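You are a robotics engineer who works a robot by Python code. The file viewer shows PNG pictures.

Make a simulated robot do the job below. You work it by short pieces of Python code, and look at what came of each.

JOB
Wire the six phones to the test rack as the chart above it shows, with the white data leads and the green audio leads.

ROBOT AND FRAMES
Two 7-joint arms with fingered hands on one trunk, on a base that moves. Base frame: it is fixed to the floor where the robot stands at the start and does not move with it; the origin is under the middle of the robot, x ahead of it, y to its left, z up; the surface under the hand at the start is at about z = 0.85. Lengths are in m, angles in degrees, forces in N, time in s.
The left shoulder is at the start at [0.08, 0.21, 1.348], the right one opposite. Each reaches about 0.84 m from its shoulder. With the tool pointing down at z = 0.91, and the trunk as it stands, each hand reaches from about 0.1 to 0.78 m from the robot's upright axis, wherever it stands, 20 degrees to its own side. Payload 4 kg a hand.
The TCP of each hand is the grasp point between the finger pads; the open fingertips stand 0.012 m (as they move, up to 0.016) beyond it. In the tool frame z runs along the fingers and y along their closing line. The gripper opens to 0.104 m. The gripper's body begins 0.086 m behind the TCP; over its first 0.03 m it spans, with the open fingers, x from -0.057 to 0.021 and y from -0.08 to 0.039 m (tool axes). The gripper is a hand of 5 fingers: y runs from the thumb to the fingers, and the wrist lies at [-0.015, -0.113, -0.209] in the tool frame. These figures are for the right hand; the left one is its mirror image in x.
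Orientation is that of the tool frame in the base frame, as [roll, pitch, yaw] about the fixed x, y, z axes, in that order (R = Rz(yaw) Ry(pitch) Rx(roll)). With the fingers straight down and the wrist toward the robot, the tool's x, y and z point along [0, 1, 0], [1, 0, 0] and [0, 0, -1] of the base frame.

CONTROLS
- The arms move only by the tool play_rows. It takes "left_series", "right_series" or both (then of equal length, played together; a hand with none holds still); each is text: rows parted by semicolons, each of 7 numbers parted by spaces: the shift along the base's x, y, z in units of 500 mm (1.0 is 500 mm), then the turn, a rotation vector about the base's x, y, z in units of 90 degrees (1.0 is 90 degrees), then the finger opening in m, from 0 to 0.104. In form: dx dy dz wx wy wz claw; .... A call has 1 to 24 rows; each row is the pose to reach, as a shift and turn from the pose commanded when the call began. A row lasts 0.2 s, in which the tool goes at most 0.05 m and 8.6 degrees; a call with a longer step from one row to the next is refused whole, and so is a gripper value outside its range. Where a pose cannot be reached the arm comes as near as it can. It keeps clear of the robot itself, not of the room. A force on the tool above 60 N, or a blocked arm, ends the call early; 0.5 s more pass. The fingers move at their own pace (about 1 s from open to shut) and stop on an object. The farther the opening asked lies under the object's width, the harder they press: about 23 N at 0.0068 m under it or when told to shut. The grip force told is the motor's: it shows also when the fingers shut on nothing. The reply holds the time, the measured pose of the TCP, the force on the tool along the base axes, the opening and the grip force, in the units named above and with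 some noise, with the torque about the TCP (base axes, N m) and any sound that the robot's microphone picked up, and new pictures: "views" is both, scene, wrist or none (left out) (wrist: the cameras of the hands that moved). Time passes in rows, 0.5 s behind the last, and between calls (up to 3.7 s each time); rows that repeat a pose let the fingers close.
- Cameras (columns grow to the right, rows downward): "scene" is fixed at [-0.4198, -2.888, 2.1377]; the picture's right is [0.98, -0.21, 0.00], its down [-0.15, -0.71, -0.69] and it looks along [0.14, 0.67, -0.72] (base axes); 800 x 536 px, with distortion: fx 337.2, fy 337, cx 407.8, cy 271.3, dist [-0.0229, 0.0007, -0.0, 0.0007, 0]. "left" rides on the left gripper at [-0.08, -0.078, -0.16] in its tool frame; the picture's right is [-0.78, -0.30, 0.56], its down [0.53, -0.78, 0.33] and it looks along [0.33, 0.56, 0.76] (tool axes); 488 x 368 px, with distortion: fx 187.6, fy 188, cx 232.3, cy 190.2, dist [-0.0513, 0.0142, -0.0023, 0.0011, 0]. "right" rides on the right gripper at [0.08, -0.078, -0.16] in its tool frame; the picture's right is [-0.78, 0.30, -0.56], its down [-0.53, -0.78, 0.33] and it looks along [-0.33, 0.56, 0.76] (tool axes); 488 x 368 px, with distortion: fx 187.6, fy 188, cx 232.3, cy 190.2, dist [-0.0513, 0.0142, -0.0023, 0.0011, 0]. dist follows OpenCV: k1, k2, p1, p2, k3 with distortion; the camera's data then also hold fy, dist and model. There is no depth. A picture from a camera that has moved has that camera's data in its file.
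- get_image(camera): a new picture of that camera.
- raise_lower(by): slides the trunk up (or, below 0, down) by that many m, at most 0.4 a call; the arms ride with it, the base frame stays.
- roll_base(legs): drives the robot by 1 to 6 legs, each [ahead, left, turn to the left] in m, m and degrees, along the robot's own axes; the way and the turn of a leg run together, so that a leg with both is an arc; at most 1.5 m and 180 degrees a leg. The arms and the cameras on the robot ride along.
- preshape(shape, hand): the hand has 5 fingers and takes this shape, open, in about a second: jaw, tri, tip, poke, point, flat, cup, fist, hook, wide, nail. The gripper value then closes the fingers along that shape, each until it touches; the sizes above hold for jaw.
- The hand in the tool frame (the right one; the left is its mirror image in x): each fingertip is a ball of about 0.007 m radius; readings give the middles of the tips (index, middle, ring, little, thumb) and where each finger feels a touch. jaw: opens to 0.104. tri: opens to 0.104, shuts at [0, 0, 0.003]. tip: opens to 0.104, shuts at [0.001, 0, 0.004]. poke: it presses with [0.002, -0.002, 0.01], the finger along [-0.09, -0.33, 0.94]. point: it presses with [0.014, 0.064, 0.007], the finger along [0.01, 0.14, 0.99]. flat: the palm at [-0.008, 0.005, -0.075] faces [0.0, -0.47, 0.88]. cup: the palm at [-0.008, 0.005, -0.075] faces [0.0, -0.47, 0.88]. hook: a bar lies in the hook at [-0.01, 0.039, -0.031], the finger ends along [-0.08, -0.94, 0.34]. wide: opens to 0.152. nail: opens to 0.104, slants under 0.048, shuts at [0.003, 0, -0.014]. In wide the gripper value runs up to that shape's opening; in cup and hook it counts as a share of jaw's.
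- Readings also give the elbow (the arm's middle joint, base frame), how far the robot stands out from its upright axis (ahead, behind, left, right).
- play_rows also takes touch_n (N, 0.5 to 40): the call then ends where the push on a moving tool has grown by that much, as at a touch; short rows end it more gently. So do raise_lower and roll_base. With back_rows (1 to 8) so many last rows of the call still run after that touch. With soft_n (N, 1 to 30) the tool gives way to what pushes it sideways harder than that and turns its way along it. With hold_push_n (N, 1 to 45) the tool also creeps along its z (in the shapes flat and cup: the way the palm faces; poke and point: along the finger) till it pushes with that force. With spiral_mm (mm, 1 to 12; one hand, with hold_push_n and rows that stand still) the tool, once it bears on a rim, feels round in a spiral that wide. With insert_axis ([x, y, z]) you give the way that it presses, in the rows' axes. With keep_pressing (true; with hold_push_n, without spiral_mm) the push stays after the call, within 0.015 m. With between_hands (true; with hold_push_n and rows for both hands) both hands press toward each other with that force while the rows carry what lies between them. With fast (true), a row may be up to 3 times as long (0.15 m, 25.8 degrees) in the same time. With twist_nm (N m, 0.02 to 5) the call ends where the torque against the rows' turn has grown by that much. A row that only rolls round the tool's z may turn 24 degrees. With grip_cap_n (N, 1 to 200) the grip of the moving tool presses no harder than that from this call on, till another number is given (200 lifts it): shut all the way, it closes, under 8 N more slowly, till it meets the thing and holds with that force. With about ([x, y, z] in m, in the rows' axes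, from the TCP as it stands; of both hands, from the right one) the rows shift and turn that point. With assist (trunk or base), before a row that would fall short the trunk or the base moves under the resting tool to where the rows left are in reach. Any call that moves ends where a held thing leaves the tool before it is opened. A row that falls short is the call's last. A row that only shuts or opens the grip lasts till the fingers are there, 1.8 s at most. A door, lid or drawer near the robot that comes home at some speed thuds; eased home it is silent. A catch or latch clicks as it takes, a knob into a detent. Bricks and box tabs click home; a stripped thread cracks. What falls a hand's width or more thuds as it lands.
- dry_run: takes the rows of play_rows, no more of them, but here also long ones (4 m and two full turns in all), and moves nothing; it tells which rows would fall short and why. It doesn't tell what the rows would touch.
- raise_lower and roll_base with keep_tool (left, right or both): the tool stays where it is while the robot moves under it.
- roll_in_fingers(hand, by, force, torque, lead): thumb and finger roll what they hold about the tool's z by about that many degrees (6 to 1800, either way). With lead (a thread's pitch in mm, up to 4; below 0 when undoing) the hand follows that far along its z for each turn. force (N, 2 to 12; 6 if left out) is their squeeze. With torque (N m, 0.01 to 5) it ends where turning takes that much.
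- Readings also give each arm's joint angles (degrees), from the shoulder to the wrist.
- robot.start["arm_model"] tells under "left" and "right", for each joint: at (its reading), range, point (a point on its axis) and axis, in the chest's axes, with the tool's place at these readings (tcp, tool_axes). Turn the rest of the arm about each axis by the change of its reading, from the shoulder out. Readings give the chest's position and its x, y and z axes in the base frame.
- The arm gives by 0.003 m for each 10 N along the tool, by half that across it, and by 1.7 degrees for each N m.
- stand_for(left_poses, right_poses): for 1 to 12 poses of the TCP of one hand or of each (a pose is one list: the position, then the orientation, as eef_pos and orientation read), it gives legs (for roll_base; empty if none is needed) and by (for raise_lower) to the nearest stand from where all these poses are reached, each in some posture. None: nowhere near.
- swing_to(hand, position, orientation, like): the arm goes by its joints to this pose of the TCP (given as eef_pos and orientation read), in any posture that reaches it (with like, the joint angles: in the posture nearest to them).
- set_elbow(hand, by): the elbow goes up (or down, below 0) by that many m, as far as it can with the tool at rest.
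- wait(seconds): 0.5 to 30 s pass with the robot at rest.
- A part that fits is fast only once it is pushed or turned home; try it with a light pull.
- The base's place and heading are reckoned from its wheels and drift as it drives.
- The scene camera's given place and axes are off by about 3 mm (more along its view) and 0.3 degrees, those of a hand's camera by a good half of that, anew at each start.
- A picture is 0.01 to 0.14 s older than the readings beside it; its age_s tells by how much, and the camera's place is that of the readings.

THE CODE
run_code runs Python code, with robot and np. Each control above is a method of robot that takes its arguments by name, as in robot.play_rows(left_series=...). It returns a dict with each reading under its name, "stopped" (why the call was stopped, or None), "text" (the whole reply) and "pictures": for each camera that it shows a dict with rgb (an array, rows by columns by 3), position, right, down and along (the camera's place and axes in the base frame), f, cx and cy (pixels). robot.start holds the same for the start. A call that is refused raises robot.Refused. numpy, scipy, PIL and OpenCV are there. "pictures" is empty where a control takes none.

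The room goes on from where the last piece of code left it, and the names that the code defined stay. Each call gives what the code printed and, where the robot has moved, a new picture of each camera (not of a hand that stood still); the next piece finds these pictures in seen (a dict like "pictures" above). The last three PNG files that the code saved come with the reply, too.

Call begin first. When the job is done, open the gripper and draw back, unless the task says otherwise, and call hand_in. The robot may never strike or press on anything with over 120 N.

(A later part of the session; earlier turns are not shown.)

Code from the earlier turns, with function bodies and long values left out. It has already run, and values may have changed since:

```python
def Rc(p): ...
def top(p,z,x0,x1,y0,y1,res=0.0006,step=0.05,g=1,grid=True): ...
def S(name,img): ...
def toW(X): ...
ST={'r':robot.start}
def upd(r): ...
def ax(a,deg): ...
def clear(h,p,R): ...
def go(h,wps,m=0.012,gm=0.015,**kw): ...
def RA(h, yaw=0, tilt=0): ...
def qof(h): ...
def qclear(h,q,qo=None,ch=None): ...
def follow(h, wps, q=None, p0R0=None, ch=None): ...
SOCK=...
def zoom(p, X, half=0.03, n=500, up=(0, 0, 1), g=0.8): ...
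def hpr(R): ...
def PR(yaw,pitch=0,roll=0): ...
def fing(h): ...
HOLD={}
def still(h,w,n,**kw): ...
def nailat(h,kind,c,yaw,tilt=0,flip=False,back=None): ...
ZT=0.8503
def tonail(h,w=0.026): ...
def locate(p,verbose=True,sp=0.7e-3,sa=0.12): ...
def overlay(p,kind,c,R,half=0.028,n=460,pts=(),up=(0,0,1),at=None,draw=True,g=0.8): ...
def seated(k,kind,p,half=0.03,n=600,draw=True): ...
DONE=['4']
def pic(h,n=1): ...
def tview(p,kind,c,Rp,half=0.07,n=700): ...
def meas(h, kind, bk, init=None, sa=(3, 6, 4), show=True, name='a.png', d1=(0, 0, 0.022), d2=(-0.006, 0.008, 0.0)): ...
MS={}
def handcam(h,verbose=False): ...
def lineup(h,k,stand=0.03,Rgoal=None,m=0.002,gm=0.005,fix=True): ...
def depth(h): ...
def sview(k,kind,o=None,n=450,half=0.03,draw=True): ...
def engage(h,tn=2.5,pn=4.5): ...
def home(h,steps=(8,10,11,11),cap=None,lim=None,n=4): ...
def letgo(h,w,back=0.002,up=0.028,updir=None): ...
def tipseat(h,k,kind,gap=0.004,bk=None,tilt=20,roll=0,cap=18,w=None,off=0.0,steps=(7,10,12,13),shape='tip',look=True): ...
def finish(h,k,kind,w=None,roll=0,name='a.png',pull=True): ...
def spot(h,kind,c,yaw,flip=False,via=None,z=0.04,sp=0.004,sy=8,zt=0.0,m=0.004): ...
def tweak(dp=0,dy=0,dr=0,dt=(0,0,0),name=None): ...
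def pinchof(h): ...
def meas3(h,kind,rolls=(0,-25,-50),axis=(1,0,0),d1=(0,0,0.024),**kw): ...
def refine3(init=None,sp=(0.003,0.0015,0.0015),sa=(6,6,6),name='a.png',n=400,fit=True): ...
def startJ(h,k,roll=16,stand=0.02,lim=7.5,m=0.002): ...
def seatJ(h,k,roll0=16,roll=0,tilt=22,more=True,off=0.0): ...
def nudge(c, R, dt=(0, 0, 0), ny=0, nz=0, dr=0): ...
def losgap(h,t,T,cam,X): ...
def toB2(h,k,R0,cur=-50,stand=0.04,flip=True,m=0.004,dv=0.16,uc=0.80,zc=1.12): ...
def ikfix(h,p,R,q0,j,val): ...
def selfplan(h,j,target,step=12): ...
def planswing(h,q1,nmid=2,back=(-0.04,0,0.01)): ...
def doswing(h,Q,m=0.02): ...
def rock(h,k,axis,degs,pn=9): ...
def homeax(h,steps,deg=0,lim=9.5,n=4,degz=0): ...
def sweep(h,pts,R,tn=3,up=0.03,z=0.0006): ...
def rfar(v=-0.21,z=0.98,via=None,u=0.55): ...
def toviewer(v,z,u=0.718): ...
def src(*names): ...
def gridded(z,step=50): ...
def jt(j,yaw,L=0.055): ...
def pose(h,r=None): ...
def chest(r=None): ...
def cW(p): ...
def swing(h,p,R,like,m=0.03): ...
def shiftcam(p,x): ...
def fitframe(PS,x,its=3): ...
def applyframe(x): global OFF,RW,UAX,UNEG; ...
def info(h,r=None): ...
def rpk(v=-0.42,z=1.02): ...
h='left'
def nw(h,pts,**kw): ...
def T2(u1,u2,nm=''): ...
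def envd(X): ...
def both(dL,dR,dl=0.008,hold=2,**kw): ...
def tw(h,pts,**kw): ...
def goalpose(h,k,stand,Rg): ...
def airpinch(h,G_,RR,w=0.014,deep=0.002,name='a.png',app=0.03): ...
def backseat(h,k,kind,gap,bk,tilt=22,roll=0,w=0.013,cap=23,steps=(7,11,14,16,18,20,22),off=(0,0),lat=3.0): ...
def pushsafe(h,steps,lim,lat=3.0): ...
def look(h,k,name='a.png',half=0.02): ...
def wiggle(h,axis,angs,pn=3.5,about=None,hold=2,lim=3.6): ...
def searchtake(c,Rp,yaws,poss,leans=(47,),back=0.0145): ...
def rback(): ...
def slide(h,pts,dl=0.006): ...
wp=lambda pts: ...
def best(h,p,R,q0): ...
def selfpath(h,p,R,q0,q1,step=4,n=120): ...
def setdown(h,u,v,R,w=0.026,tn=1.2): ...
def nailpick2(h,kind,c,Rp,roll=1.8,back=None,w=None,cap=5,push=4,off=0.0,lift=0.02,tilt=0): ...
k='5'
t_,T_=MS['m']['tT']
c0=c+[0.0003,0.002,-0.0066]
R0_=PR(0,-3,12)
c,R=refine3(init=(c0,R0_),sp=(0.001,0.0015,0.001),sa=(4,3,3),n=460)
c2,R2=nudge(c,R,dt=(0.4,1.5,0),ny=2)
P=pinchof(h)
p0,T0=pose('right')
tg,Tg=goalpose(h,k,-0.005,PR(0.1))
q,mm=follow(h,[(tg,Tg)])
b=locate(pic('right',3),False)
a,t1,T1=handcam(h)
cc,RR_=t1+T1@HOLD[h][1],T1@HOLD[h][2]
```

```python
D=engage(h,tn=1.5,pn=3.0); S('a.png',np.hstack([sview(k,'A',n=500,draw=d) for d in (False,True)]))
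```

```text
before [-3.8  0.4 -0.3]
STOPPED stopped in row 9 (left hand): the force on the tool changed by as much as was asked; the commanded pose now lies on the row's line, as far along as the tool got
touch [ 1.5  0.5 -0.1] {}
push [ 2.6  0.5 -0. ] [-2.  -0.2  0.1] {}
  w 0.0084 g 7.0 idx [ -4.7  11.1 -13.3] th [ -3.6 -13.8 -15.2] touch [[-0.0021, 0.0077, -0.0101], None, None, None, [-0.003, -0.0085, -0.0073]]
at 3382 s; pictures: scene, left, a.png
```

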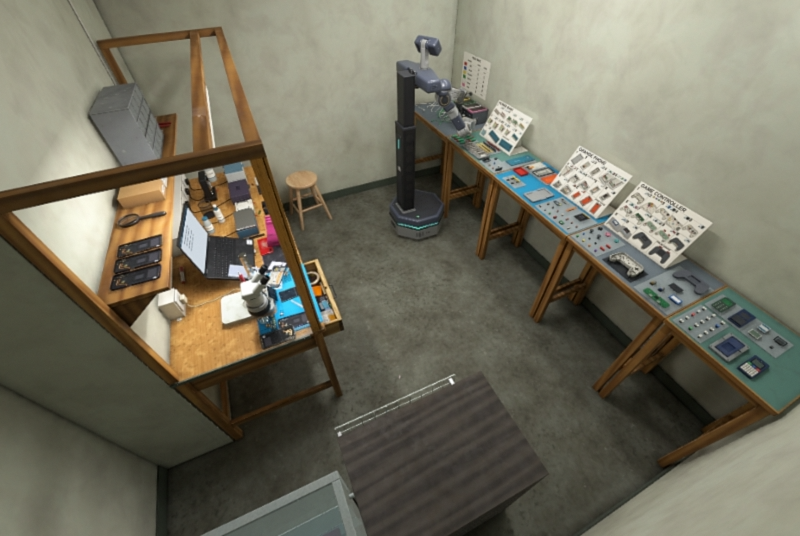

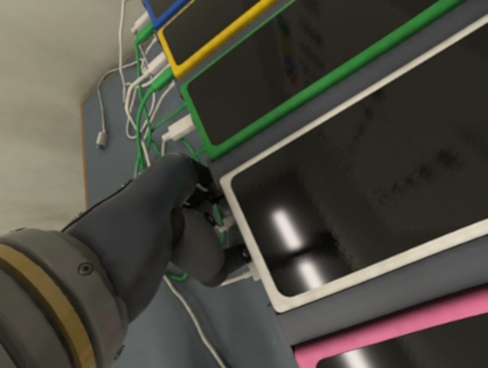

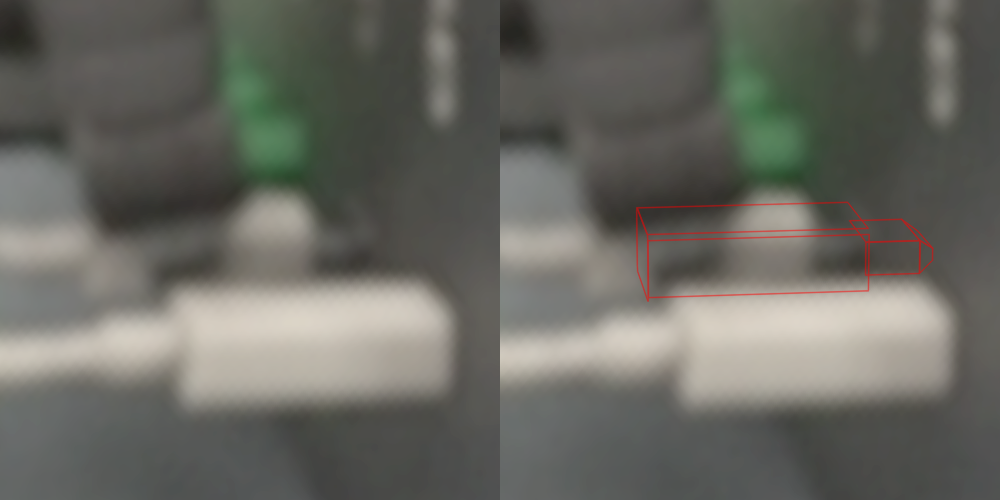

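```python
ims=[]
for pn in (4,5):
    home(h,steps=(pn,),lim=7,n=5); ims.append(sview(k,'A',n=500,draw=True))
S('a.png',np.hstack(ims))
```

```text
4 None [3.6 0.7 0.2] [-3.   0.2  0.4] {}
  w 0.0089 g 6.4 idx [ -4.7  11.1 -13.3] th [ -1.9 -14.1 -15.4] touch [[-0.0019, 0.0062, -0.0115], None, None, None, [-0.0027, -0.0083, -0.0083]]
5 None [ 4.6  0.8 -0. ] [-3.8  0.3  0.2] {}
  w 0.0088 g 6.7 idx [ -4.7  11.1 -13.3] th [ -1.9 -14.1 -15.4] touch [[-0.002, 0.0063, -0.0119], None, None, None, [-0.0018, -0.0092, -0.009]]
at 3385 s; pictures: scene, a.png
```

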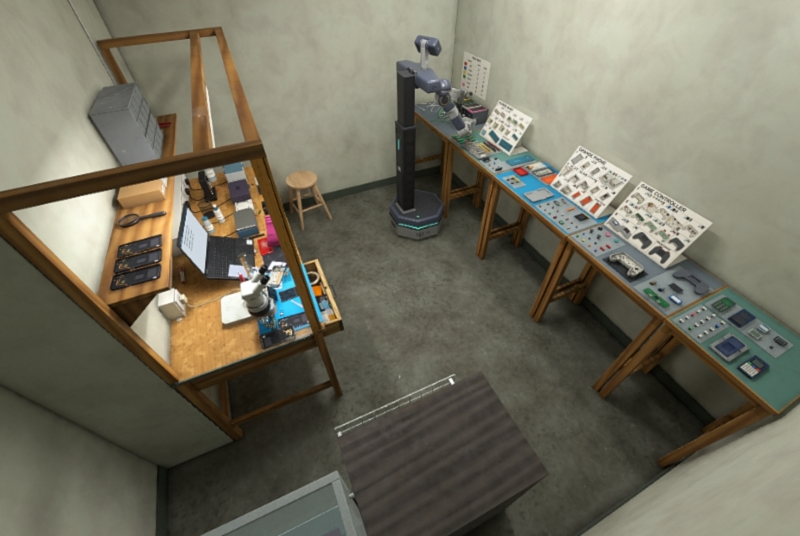

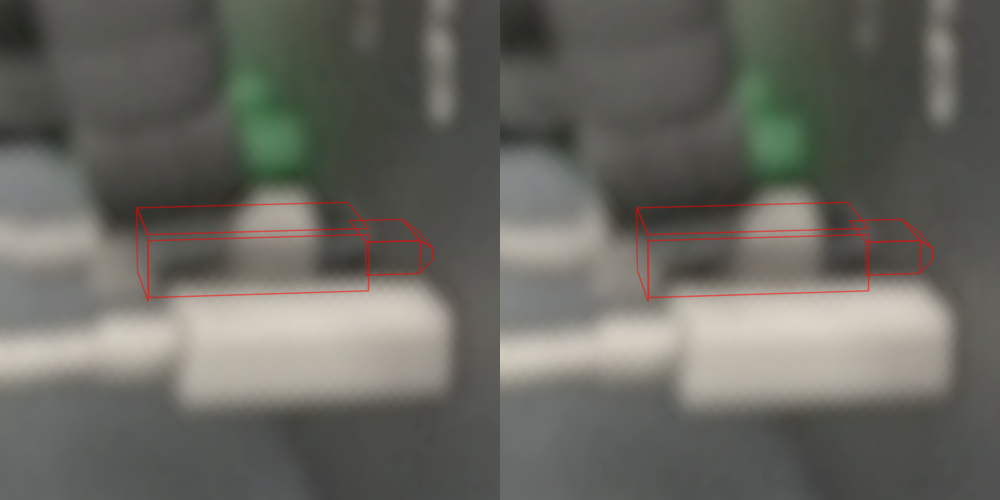

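```python
ims=[]
def two():
    b=locate(pic('right',3),False); return np.vstack([seated('5','A',b,0.025,500)[130:370],seated('6','A',b,0.025,500)[130:370]])
ims.append(two())
home(h,steps=(6,7),lim=7,n=4,cap=9); ims.append(two())
S('a.png',np.hstack(ims))
```

```text
w 0.009 g 8.9 idx [ -4.7  11.1 -13.3] th [ -1.9 -14.1 -15.4] touch [[-0.0009, 0.0053, -0.01], None, None, None, [0.0, -0.0094, -0.0077]]
6 None [ 5.5  0.6 -0.1] [-4.8 -0.3  0.6] {}
7 None [ 6.7  0.3 -0.1] [-5.7 -0.2  0.6] {}
  w 0.0086 g 8.2 idx [ -3.9  10.4 -13.1] th [ -2.5 -13.4 -14.5] touch [[-0.0016, 0.0058, -0.0115], None, None, None, [-0.0032, -0.009, -0.0083]]
at 3387 s; pictures: scene, a.png
```

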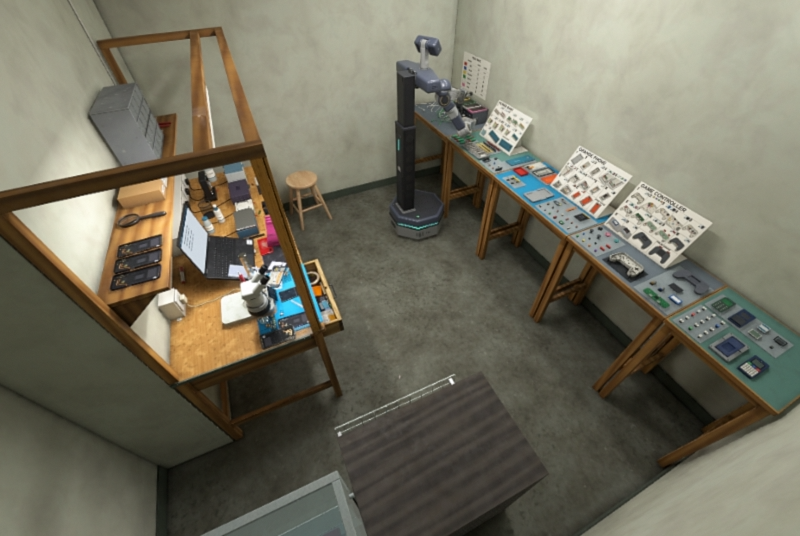

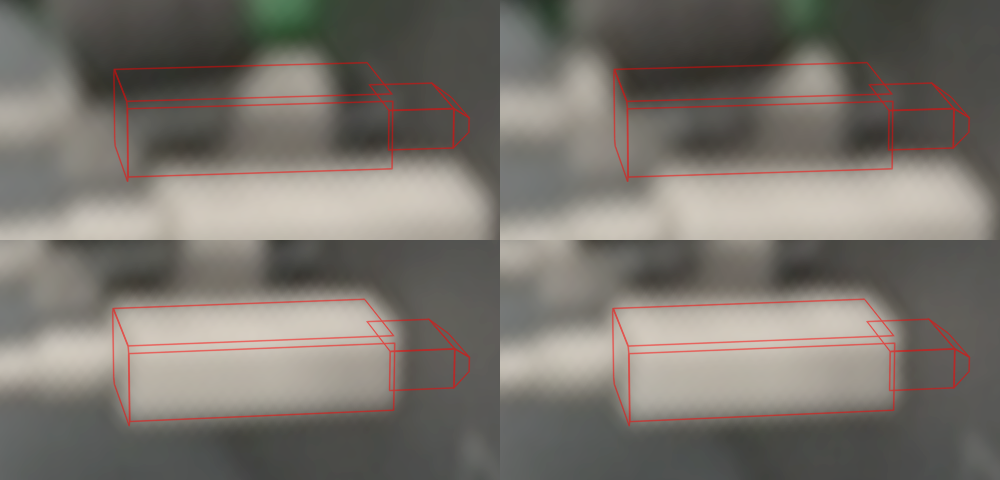

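```python
ims=[]
for pn in (8,8.5):
    home(h,steps=(pn,),lim=9,n=4); ims.append(two())
S('a.png',np.hstack(ims)); print(clear(h,*pose(h)))
```

```text
8 None [ 8.3  0.4 -0.2] [-5.7 -0.3  0.1] {}
  w 0.0086 g 8.8 idx [ -3.9  10.4 -13.1] th [ -2.5 -13.4 -14.5] touch [[-0.0016, 0.0057, -0.0109], None, None, None, [-0.0051, -0.0084, -0.0094]]
8.5 None [ 9.9  0.3 -0.1] [-6.3 -0.6  0.6] {}
  w 0.0087 g 8.9 idx [ -3.9  10.4 -13.1] th [ -2.5 -13.4 -14.5] touch [[-0.0026, 0.0056, -0.0112], None, None, None, [-0.0042, -0.0092, -0.0105]]
(np.float64(0.004), np.int64(8), 'rack')
at 3390 s; pictures: scene, left, a.png
```

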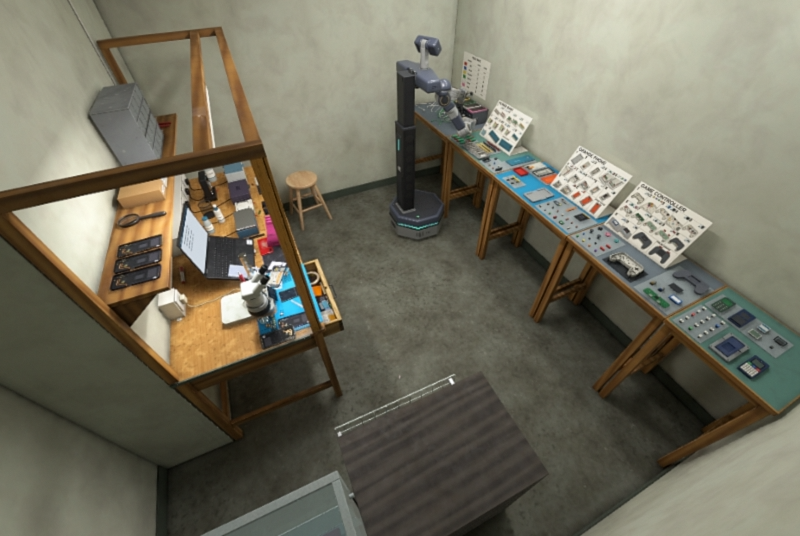

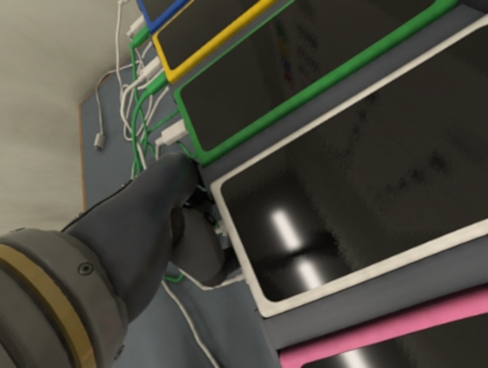

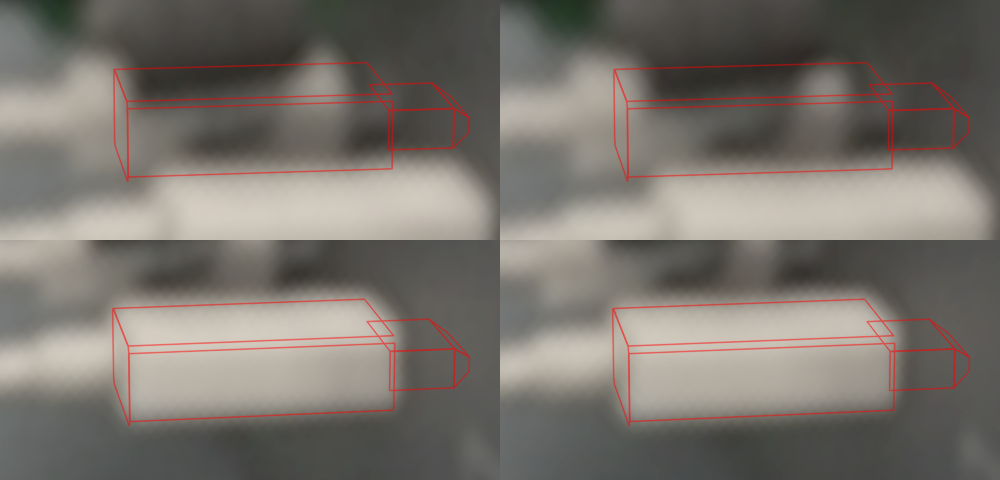

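```python
letgo(h,0.019,back=0.001,updir=ax([1,0,0],-8)@np.array([0,0,1.])); S('b.png',two())
ok=tipseat(h,k,'A',gap=0.0045,cap=22,steps=(7,10,12,13,14,15)); print(ok)
if not ok: S('a.png',np.hstack([MS['pre'][0],MS['pre'][1],sview(k,'A')]))
else:
    finish(h,k,'A'); DONE.append(k); print(DONE)
```

```text
F [-4.02 -0.28 -0.16]
  w 0.0203 g 0.1 idx [ -3.4  16.6 -13.3] th [ -2.3 -18.  -15.2] touch None
hand error [ 1.9 -0.3  0.2]
  w 0.0154 g 4.7 idx [-0.7 12.9  4.8] th [  0.5 -15.1   1.8] touch [[-0.0013, 0.0081, 0.0036], None, None, None, [-0.0003, -0.008, 0.0023]]
  w 0.0126 g 21.9 idx [-1.5 12.4  4.3] th [ -0.7 -11.8   1.9] touch [[-0.0023, 0.0082, 0.0039], None, None, None, [-0.0005, -0.0074, 0.0019]]
7 None [1.8 1.7 1.5] [-4.1  1.4 -0.2] {}
10 None [ 4.1  1.5 -0.2] [-7.9  1.4 -0.3] {}
12 None [ 6.6  0.9 -0.9] [-8.5  0.4  0.3] {'heard': 'snap'}
  w 0.0122 g 22.2 idx [-1.2 11.4  3.5] th [ -0.2 -12.1   1.5] touch [[-0.0001, 0.0078, 0.003], None, None, None, [0.0006, -0.0085, 0.0024]]
True
pull [-3.2 -1.9  1.4] [ 0.3 -1.2  0. ] {}
{}
['4', '3', '1', 'Dblue', 'Dred', 'A', 'B', 'C', 'Ablue', 'Dyellow', 'Ayellow', 'D', 'Dgreen', '6', '5']
at 3418 s; pictures: scene, left, b.png, a.png
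```

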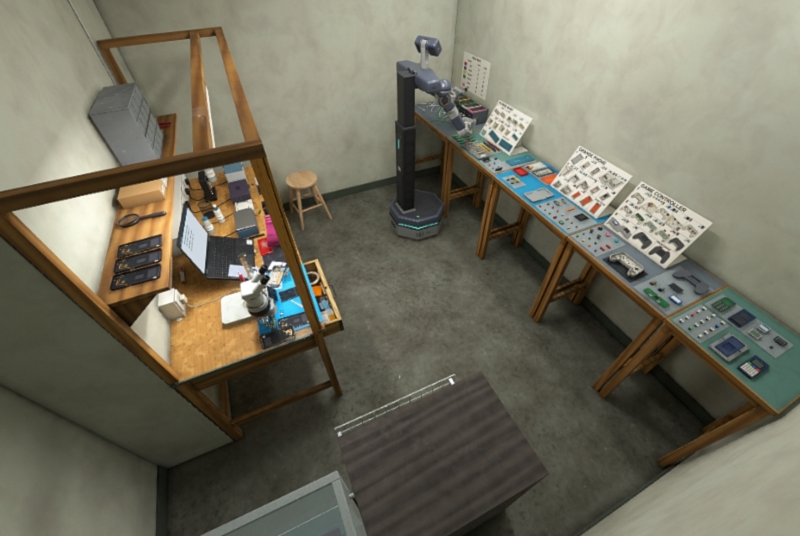

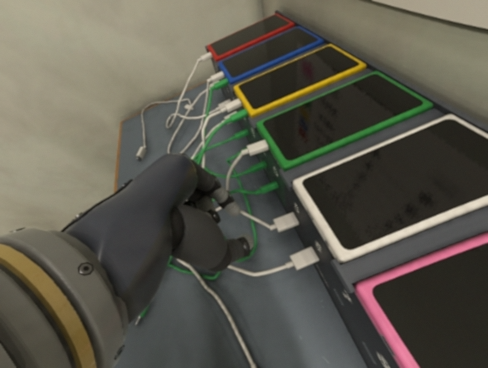

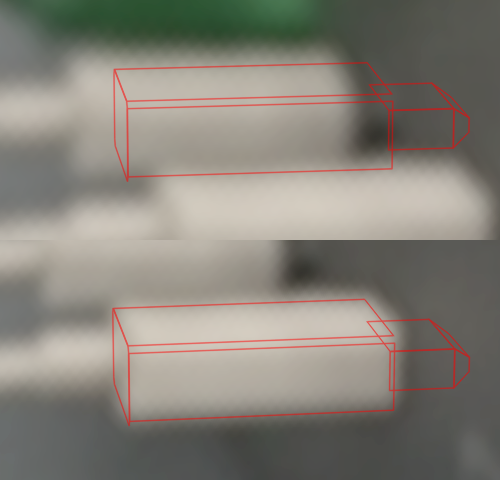

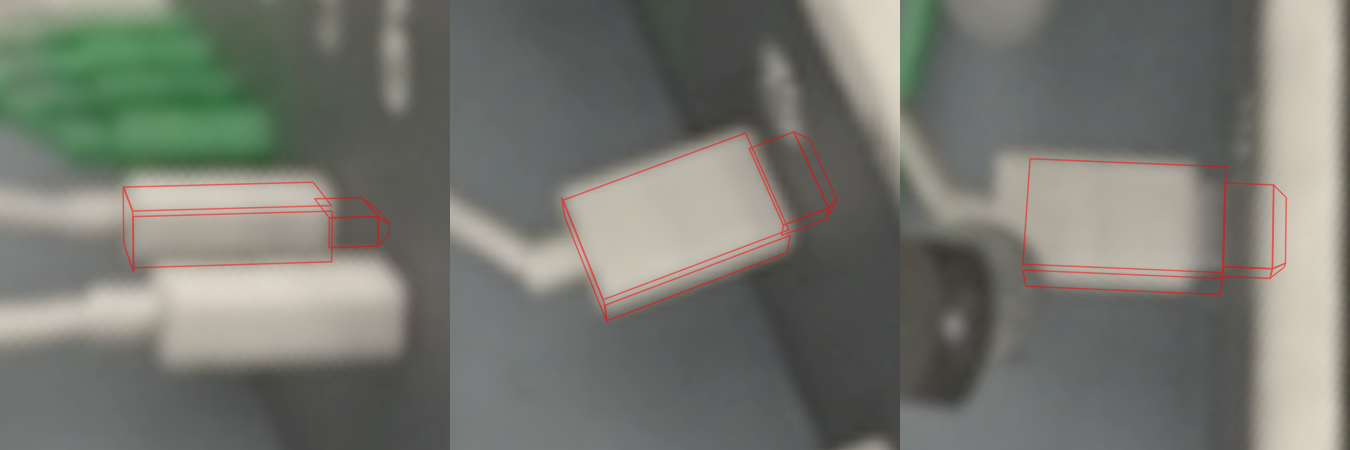

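```python
def rpark():
    p0,T0=pose('right'); go('right',[(p0+[-0.04,-0.08,0.05],T0),([0.56,-0.48,1.06],RA('right',100,40))],m=0.003,gm=0.005,chunk=8); info('right')
rpark(); k='Agreen'
go(h,[(np.array([0.62,-0.04,1.0]),RA(h,-20,10)),(np.array([0.55,0.03,0.99]),RA(h,-95,0))],chunk=8,hold=2); info(h); tonail(h,0.020); a1=pic(h,2)
S('b.png',top(a1,ZT+0.005,0.44,0.78,-0.30,0.20,0.0005,0.02,g=0.8,grid=False))
```

```text
right p [ 0.5601 -0.4806  1.0603] x [-0.14  0.76  0.64] z [-0.1   0.63 -0.77] F [-0.1 -0.6 -0.9] w 0.0004 g 2.5 
   q [90.5, 58.9, -88.8, 123.3, 84.4, -58.7, 29.0] elb [ 0.229 -0.794  1.111] stop None
left p [0.5491 0.0326 0.989 ] x [ 0.08  1.   -0.  ] z [-0. -0. -1.] F [ 0.7  0.4 -0.1] w 0.0226 g 0.1 
   q [-20.7, 57.0, 90.2, 121.6, -22.2, -109.8, -88.4] elb [ 0.482 -0.224  1.102] stop None
at 3434 s; pictures: scene, right, left, b.png
```

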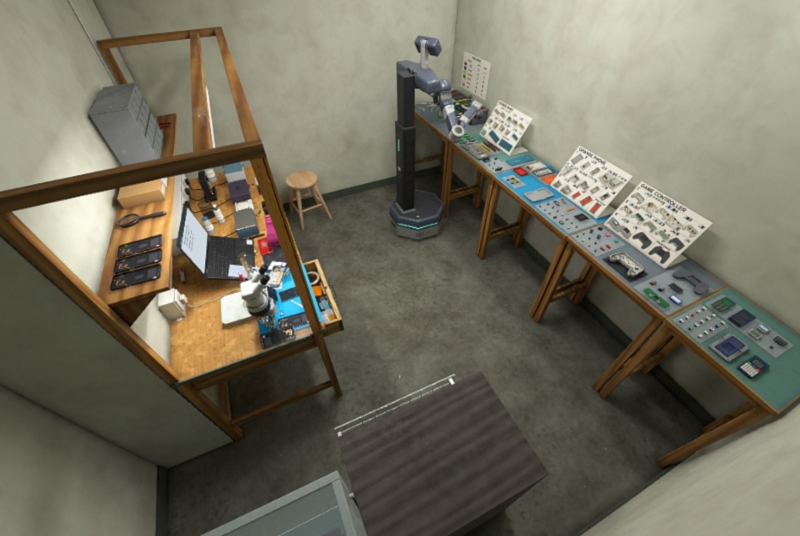

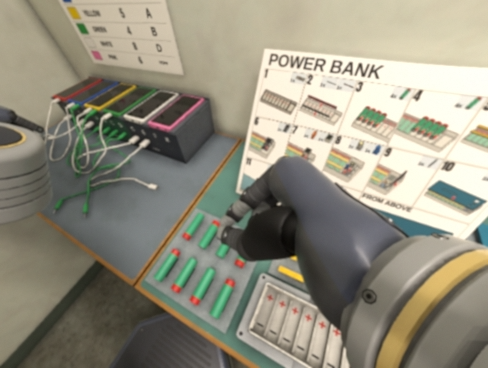

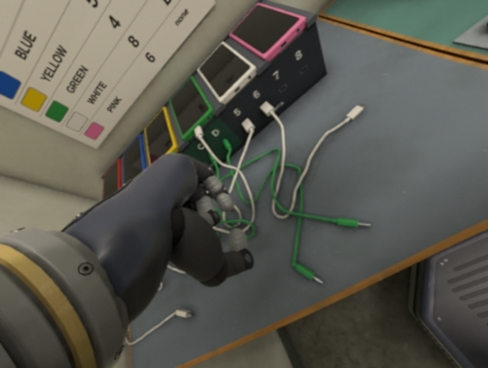

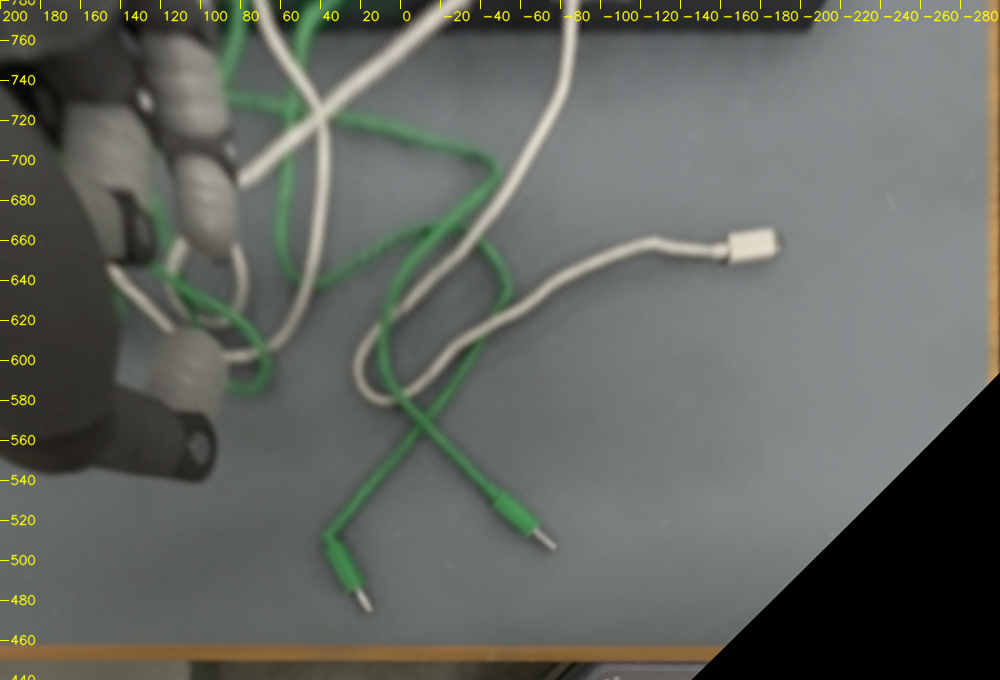

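```python
p,c,Rp=spot(h,'J',[0.515,-0.066,0],-132,sp=0.004,sy=6); info(h); print(c,hpr(Rp),qclear(h,qof(h)))
t,R=nailat(h,'J',c,hpr(Rp)[0],back=0.0165); print(follow(h,[(t,R)]))
S('a.png',tview(p,'J',c,Rp,half=0.06))
```

```text
J front [515.9 -66.7 854.9] ypr [-132.6    0.     0.5] n [54] rms [0.12] sd [0.3 0.3 0.6 1.4 1.4 1. ] 
left p [ 0.5409 -0.0391  0.8837] x [0.67 0.74 0.  ] z [ 0.  0. -1.] F [ 1.  -1.1 -0.3] w 0.0195 g 0.0 
   q [-33.4, 42.5, 103.0, 108.6, -7.2, -112.0, -112.1] elb [ 0.415 -0.244  1.051] stop None
[ 0.5159 -0.0667  0.8549] [-132.6    0.     0.5] (np.float64(0.04077141143743735), np.float64(0.1993091070645533))
(array([ -39.3854,   40.2357,  111.874 ,  105.339 ,   -3.7135, -105.694 , -114.9256]), np.float64(9.305975803294558))
at 3435 s; pictures: scene, left, a.png
```

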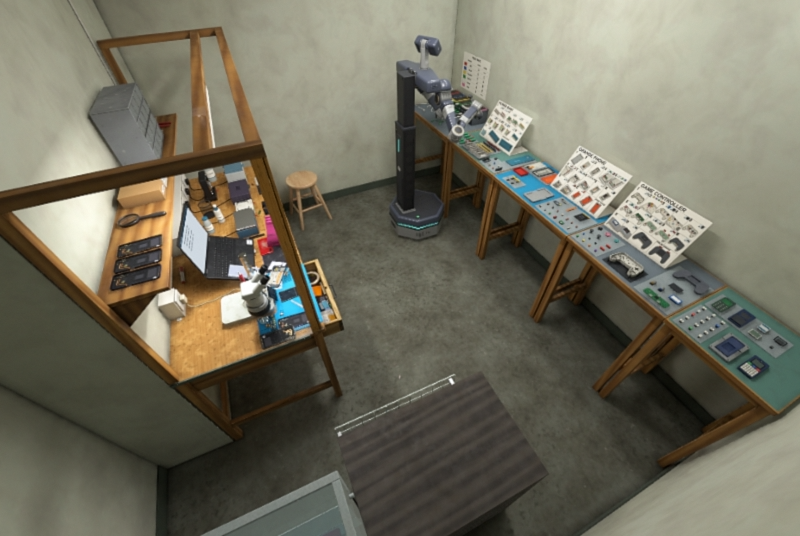

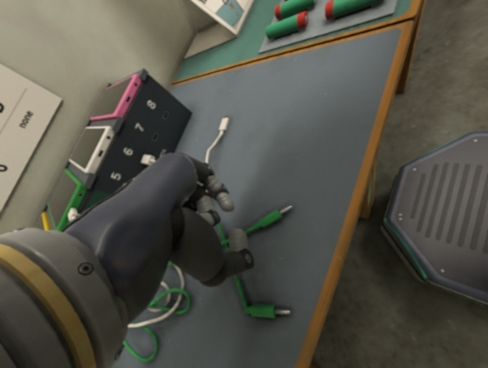

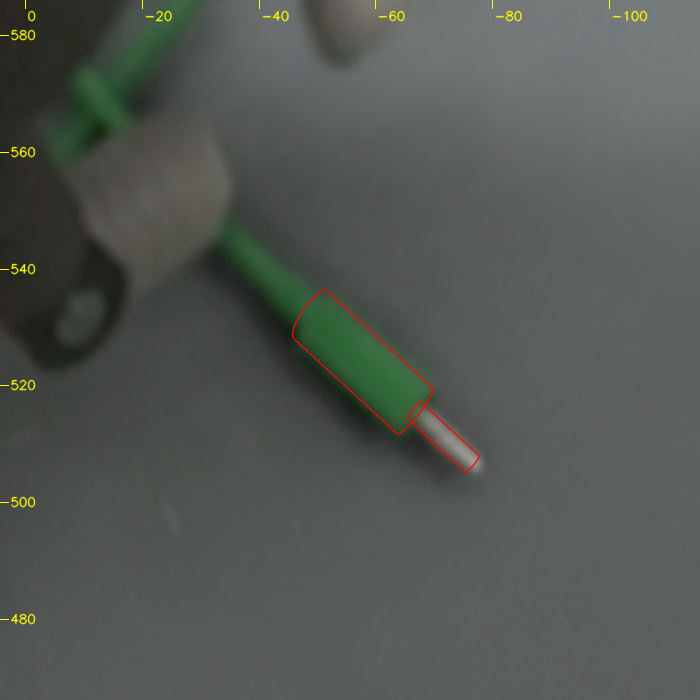

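```python
nailpick2(h,'J',c,Rp,back=0.0165,roll=1.5,push=4); still(h,0.0,2,grip_cap_n=8); fing(h)
a=pic(h,2); t1,T1=pose(h); S('b.png',overlay(a,'J',t1+T1@HOLD[h][1],T1@HOLD[h][2],0.03,500))
nw(h,[([0.535,-0.06,0.905],RA(h,-110,0)),([0.56,-0.07,0.93],RA(h,-70,0))],dl=0.012,da=5,chunk=8,hold=1); fing(h); info(h)
b=pic('right',2); S('a.png',zoom(b,[0.62,-0.02,0.9],0.15,700)['rgb'])
```

```text
STOPPED stopped in row 11 (left hand): the force on the tool changed by as much as was asked; the commanded pose now lies on the row's line, as far along as the tool got
touch at [ 0.   0.7 -0.7]
None [ 1.1  1.1 -0.1] [-0.3, 0.2, 2.28]
  w 0.0199 g 0.0 idx [ -3.1  16.6 -13.9] th [ -2.8 -17.2 -16. ] touch [[-0.0067, 0.0134, -0.0071], None, None, None, [-0.0014, -0.0183, -0.0087]]
None [ 1.5  0.5 -0.5] [0.46, -0.19, 3.45]
  w 0.0082 g 5.3 idx [ -3.7   9.5 -13.8] th [ -1.9 -12.7 -15.6] touch [[-0.0052, 0.0101, -0.0086], None, None, None, [-0.0021, -0.0065, -0.0128]]
  w 0.0038 g 4.5 idx [ -3.9   7.4 -12.5] th [ -3.  -11.7 -15. ] touch [[-0.0032, 0.0028, -0.0117], None, None, None, [-0.0029, -0.0066, -0.0142]]
  w 0.0032 g 7.7 idx [ -3.9   7.4 -12.5] th [ -3.  -11.7 -15. ] touch [[-0.0034, 0.0026, -0.0105], None, None, None, [-0.0026, -0.0053, -0.0138]]
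  w 0.003 g 8.1 idx [ -3.9   7.4 -12.5] th [ -3.  -11.7 -15. ] touch [[-0.0034, 0.0034, -0.0105], None, None, None, [-0.0025, -0.0054, -0.0141]]
left p [ 0.5589 -0.068   0.9158] x [-0.35  0.94 -0.  ] z [-0. -0. -1.] F [ 0.2  0.1 -0.1] w 0.003 g 8.1 
   q [-57.8, 77.1, 125.2, 125.6, -19.8, -55.2, -74.4] elb [ 0.394 -0.375  1.212] stop None
at 3448 s; pictures: scene, left, b.png, a.png
```

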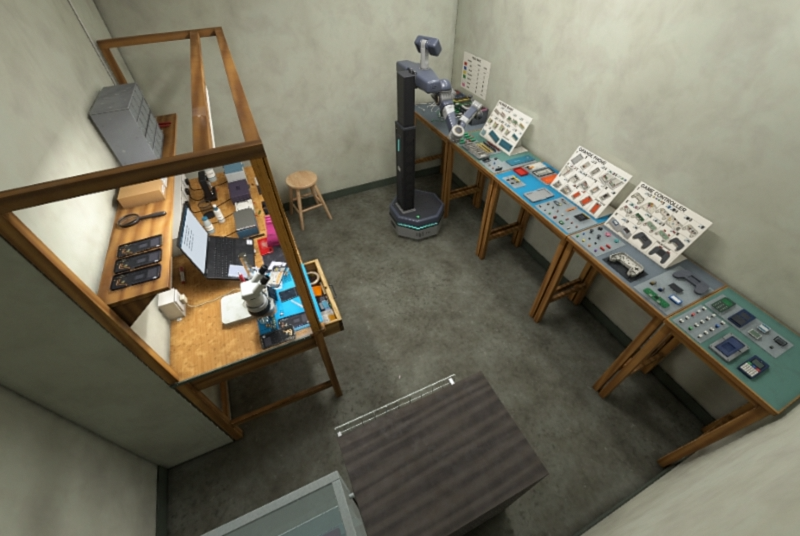

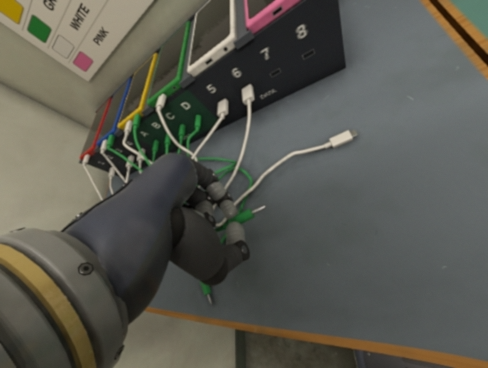

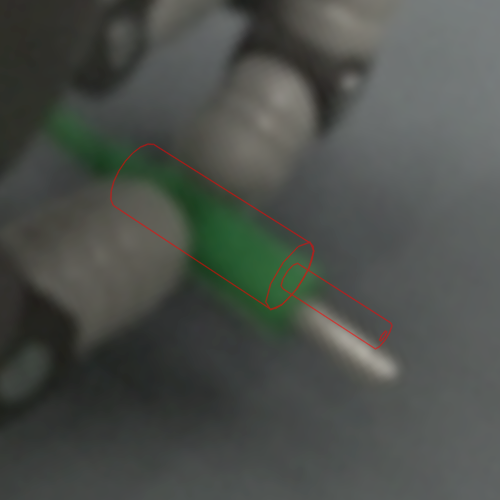

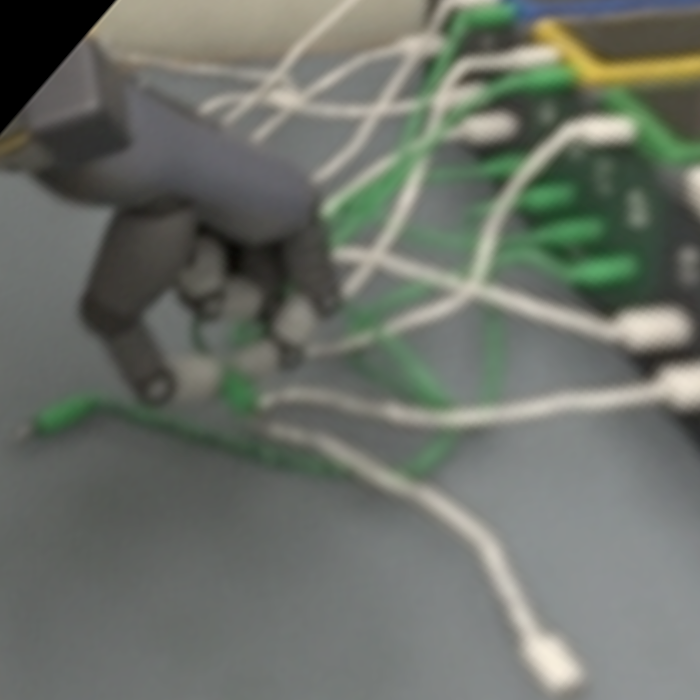

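```python
nw(h,[([0.60,-0.04,0.96],RA(h,-35,2)),([0.65,-0.01,0.975],RA(h,-10,4)),([0.692,0.0,0.98],RA(h,0,5))],dl=0.012,da=5,chunk=8,hold=1); fing(h); info(h)
if pose(h)[0][0]>0 and toW(ST['r']['left_elbow'])[2]>1.15: upd(robot.set_elbow(hand=h,by=-0.06)); info(h)
toviewer(0.0-0.185,0.975)
c,R=meas(h,'J',0.018,sa=(1,8,8)); fing(h)
```

```text
w 0.0029 g 8.0 idx [ -3.7   6.7 -13.3] th [ -3.  -11.7 -15. ] touch [[-0.0027, 0.0023, -0.0098], None, None, None, [-0.0031, -0.0059, -0.0138]]
left p [0.6917 0.0012 0.9642] x [-1.    0.01 -0.09] z [ 0.09  0.01 -1.  ] F [-0.7  0.1 -1. ] w 0.0029 g 8.0 
   q [-43.8, 76.1, 95.7, 86.5, -104.1, -56.0, 57.6] elb [ 0.448 -0.331  1.2  ] stop None
left p [0.6919 0.002  0.964 ] x [-1.    0.01 -0.09] z [ 0.09  0.01 -1.  ] F [ 0.3 -0.2 -0.7] w 0.003 g 7.5 
   q [-43.6, 64.9, 83.5, 86.5, -91.3, -67.2, 55.7] elb [ 0.441 -0.319  1.14 ] stop None
arms [0.012 0.026]
locate left 0 71 shift [0.23 0.08 0.52] rot [ 0.06 -0.01 -0.05] med 0.19
locate right 4 0 shift [0.16 0.14 0.2 ] rot [0.04 0.06 0.1 ] med 0.2
J tip [726.3   0.1 974.2] hpr [-2.3 -1.9  0.4] sd [0.11 0.17 0.06 0.9  0.4  0.73] noise [6.0, 3.0] {}
  rel. to pinch (mm) [19.6  0.9 -4.6] in hand [-1.9 -6.9 -0.2] cam-read [0.3 0.2 0.5]
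  w 0.0033 g 8.0 idx [ -3.7   6.7 -13.3] th [ -3.  -11.7 -15. ] touch [[-0.0021, 0.0033, -0.0107], None, None, None, [-0.003, -0.006, -0.0136]]
at 3465 s; pictures: scene, right, left, a.png
```

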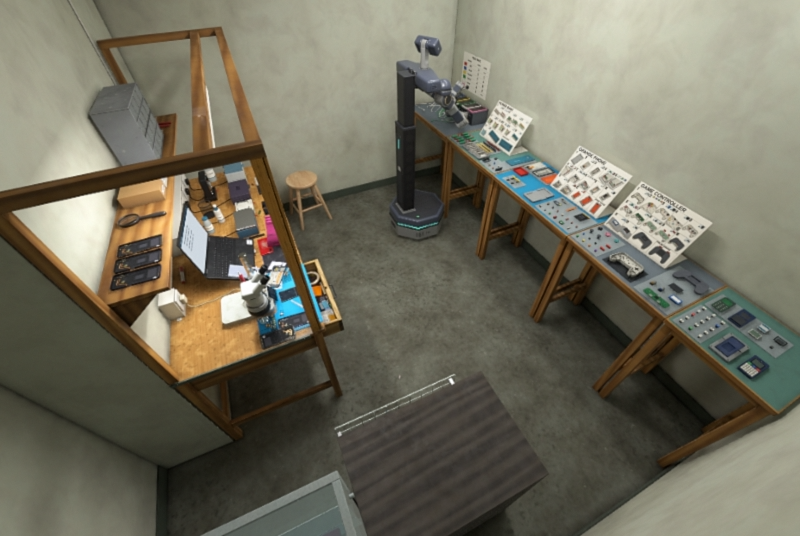

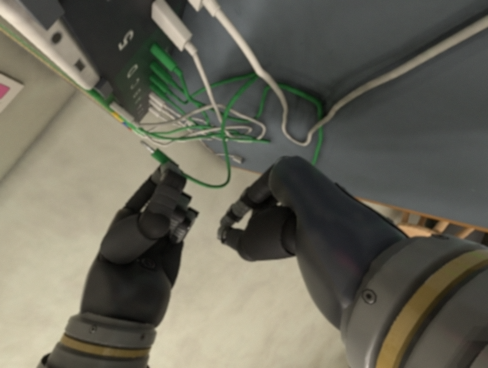

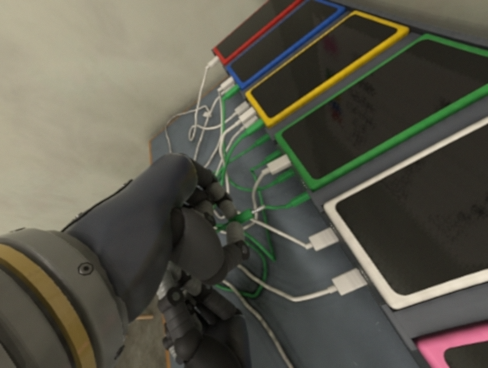

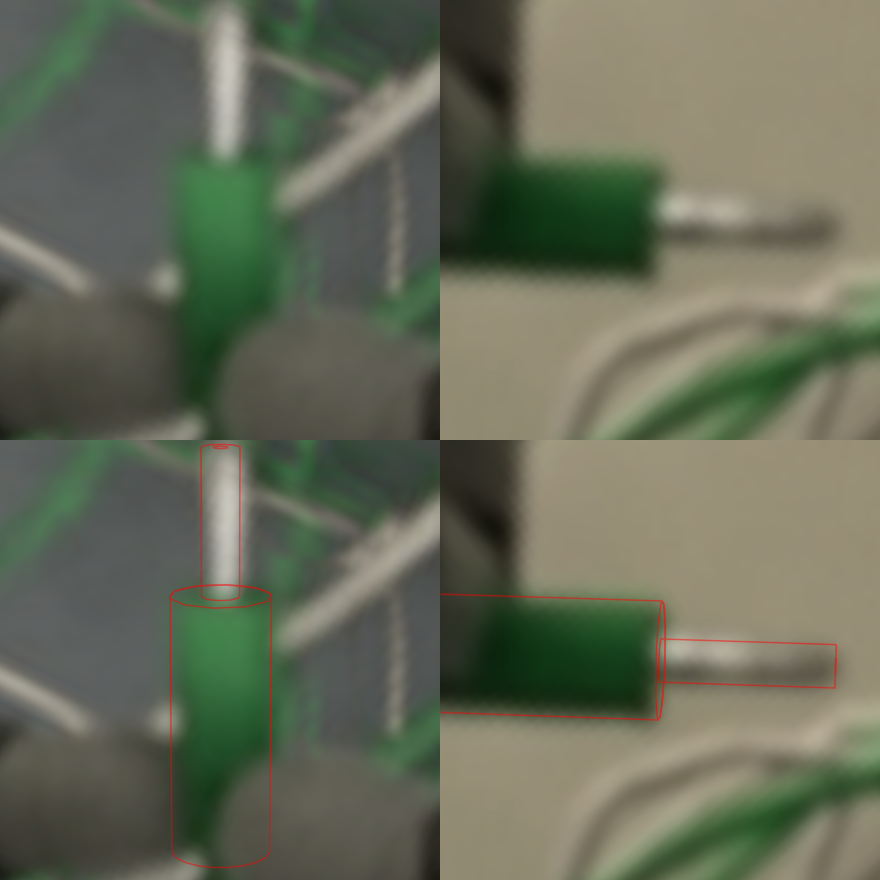

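```python
tweak(dt=(0,-0.4,0),dp=-0.7)
p0,T0=pose('right'); go('right',[(p0+[-0.0,-0.05,0.0],T0)],m=0.003,gm=0.008,chunk=8,hold=1)
tg,Tg=goalpose(h,k,-0.008,PR(0.1,0,26)); q,mm=follow(h,[(tg,Tg)]); print(q.round(0),mm,qclear(h,q),clear(h,tg,Tg))
D=startJ(h,k,roll=26); info(h)
```

```text
[ -40.   52.   71.   65. -110.  -68.   89.] 46.617562319889245 (np.float64(0.012629248498434395), np.float64(0.018809818700933997)) (np.float64(0.013), np.int64(3), 'rack')
tip error [0.7 0.3 0.3] hpr [ 0.1 -0.  -0.2] hand [-1.5  7.6 26. ] own shift [(np.float64(-1.3), np.float64(-0.2), 0.79), (np.float64(-0.1), np.float64(-0.6), 0.93)]
  w 0.0028 g 8.0 idx [ -3.7   6.7 -13.3] th [ -3.  -11.7 -15. ] touch [[-0.0023, 0.0024, -0.0103], None, None, None, [-0.0035, -0.0059, -0.014]]
before [-2.9 -0.5 -0.8]
STOPPED stopped in row 13 (left hand): the force on the tool changed by as much as was asked; the commanded pose now lies on the row's line, as far along as the tool got
touch [ 4.8 -0.7  0.3] {}
push [ 5.5  0.3 -0.3] [-2.6 -0.1  0. ] {}
  w 0.0035 g 8.6 idx [ -3.9   6.7 -14.9] th [ -2.1 -10.6 -14.8] touch [[-0.0025, 0.0034, -0.0126], None, None, None, [-0.0021, -0.0063, -0.0142]]
4.5 None [ 6.9 -0.1 -0.4] [-2.8 -0.1  0.2] {}
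  w 0.0035 g 8.0 idx [ -3.9   6.7 -14.9] th [ -2.1 -10.6 -14.8] touch [[-0.0035, 0.0035, -0.0124], None, None, None, [-0.0027, -0.0063, -0.0137]]
depth [ 6.9 -0.1 -0.4] (np.float64(0.014), np.int64(3), 'rack')
left p [0.7405 0.0161 0.9526] x [-0.99  0.02 -0.13] z [ 0.13  0.44 -0.89] F [-1.5  0.5  0.4] w 0.0035 g 8.0 
   q [-41.4, 52.3, 71.5, 66.0, -110.2, -68.5, 88.8] elb [ 0.417 -0.284  1.083] stop None
at 3475 s; pictures: scene, right, left, a.png
```

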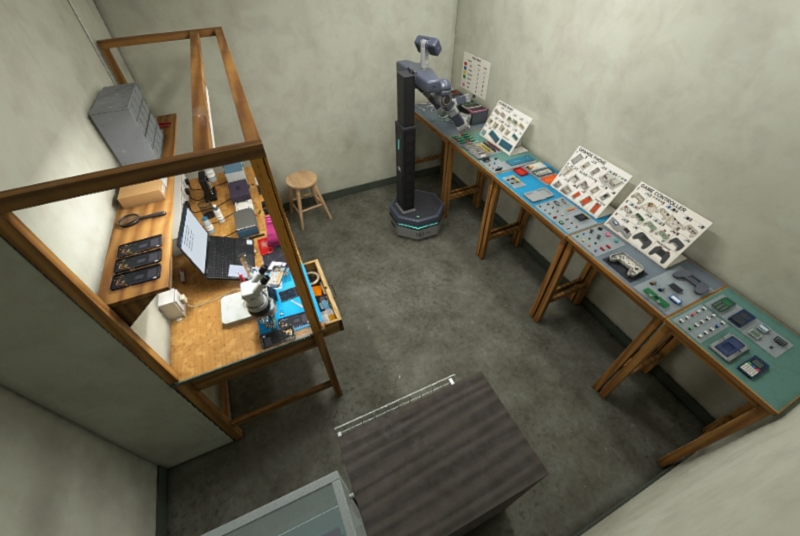

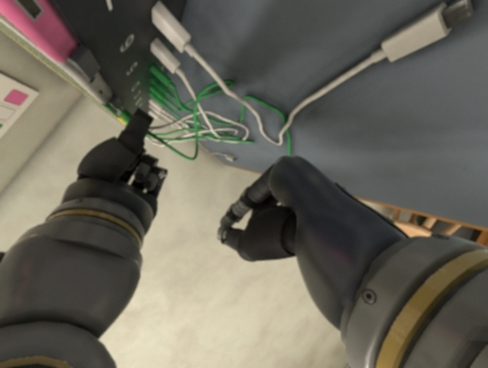

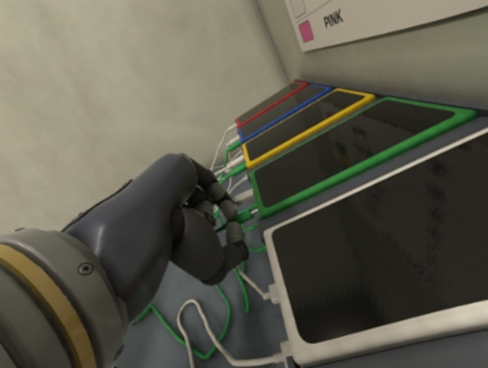

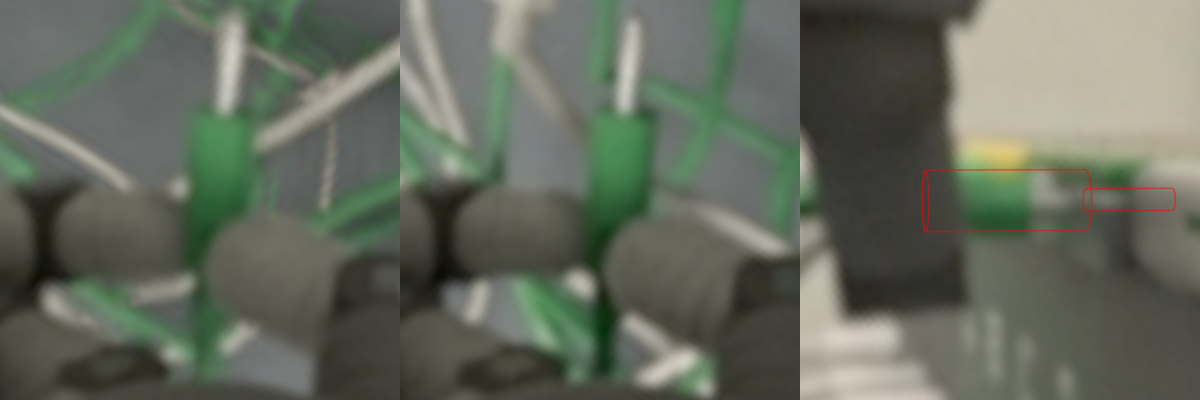

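```python
p0,T0=pose('right'); go('right',[(p0+[-0.0,-0.04,0.0],T0)],m=0.003,gm=0.008,chunk=8,hold=1)
home(h,steps=(5,5.5),lim=8.3,n=3)
ok=seatJ(h,k,26,roll=30,tilt=22,more=depth(h)[0]<8.0); print(ok); info(h)
```

```text
5 None [ 8.2 -0.6  0.2] [-2.  -0.3 -0.2] {}
5.5 None [ 9.6  0.3 -0.1] [-3.9  0.3  0.2] {}
  w 0.0035 g 7.9 idx [ -3.9   6.7 -14.9] th [ -1.8 -11.5 -14.3] touch [[-0.0018, 0.0029, -0.0107], None, None, None, [-0.0019, -0.0059, -0.0144]]
F [-1.95  0.18  0.45]
  w 0.0151 g 0.0 idx [ -3.1  14.5 -14.1] th [ -2.8 -15.3 -14.7] touch None
hand error [-0.2  0.1  0.3]
  w 0.0045 g 5.2 idx [-1.   8.5  4.8] th [ -0.1 -10.4   2.8] touch [[-0.0016, 0.0035, 0.0042], None, None, None, [0.0006, -0.0047, 0.0028]]
  w 0.0022 g 22.7 idx [-0.5  6.5  3.9] th [ 0.6 -9.8  3. ] touch [[-0.0008, 0.0041, 0.0042], None, None, None, [0.0008, -0.0045, 0.0026]]
7 None [1.6 0.1 0.2] [-4.4  0.9  0.6] {}
11 None [ 2.3 -0.4  1.8] [-8.5  0.   0.4] {}
13 None [2.4 2.3 1.3] [-11.8  -1.1   0.5] {}
14 None [4.2 0.5 0.5] [-12.8  -1.1   0.8] {}
15 None [ 6.5 -0.4  0.3] [-10.6  -1.2   0.1] {'heard': 'snap'}
  w 0.0017 g 22.9 idx [-1.3  8.6  3.7] th [ -0.2 -10.    2. ] touch [[-0.0018, 0.004, 0.0035], None, None, None, [-0.0012, -0.0054, 0.0033]]
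pull [-2.6 -1.   0.2] [-0.7 -0.  -0. ] {}
{}
['4', '3', '1', 'Dblue', 'Dred', 'A', 'B', 'C', 'Ablue', 'Dyellow', 'Ayellow', 'D', 'Dgreen', '6', '5', 'Agreen']
True
left p [ 0.7073 -0.0119  1.0076] x [-0.93  0.19 -0.33] z [ 0.37  0.46 -0.8 ] F [-0.3 -0.3  0.3] w 0.0183 g 0.0 
   q [-61.0, 42.6, 73.5, 89.9, -102.0, -62.5, 85.9] elb [ 0.336 -0.301  1.042] stop None
at 3508 s; pictures: scene, right, left, a.png
```

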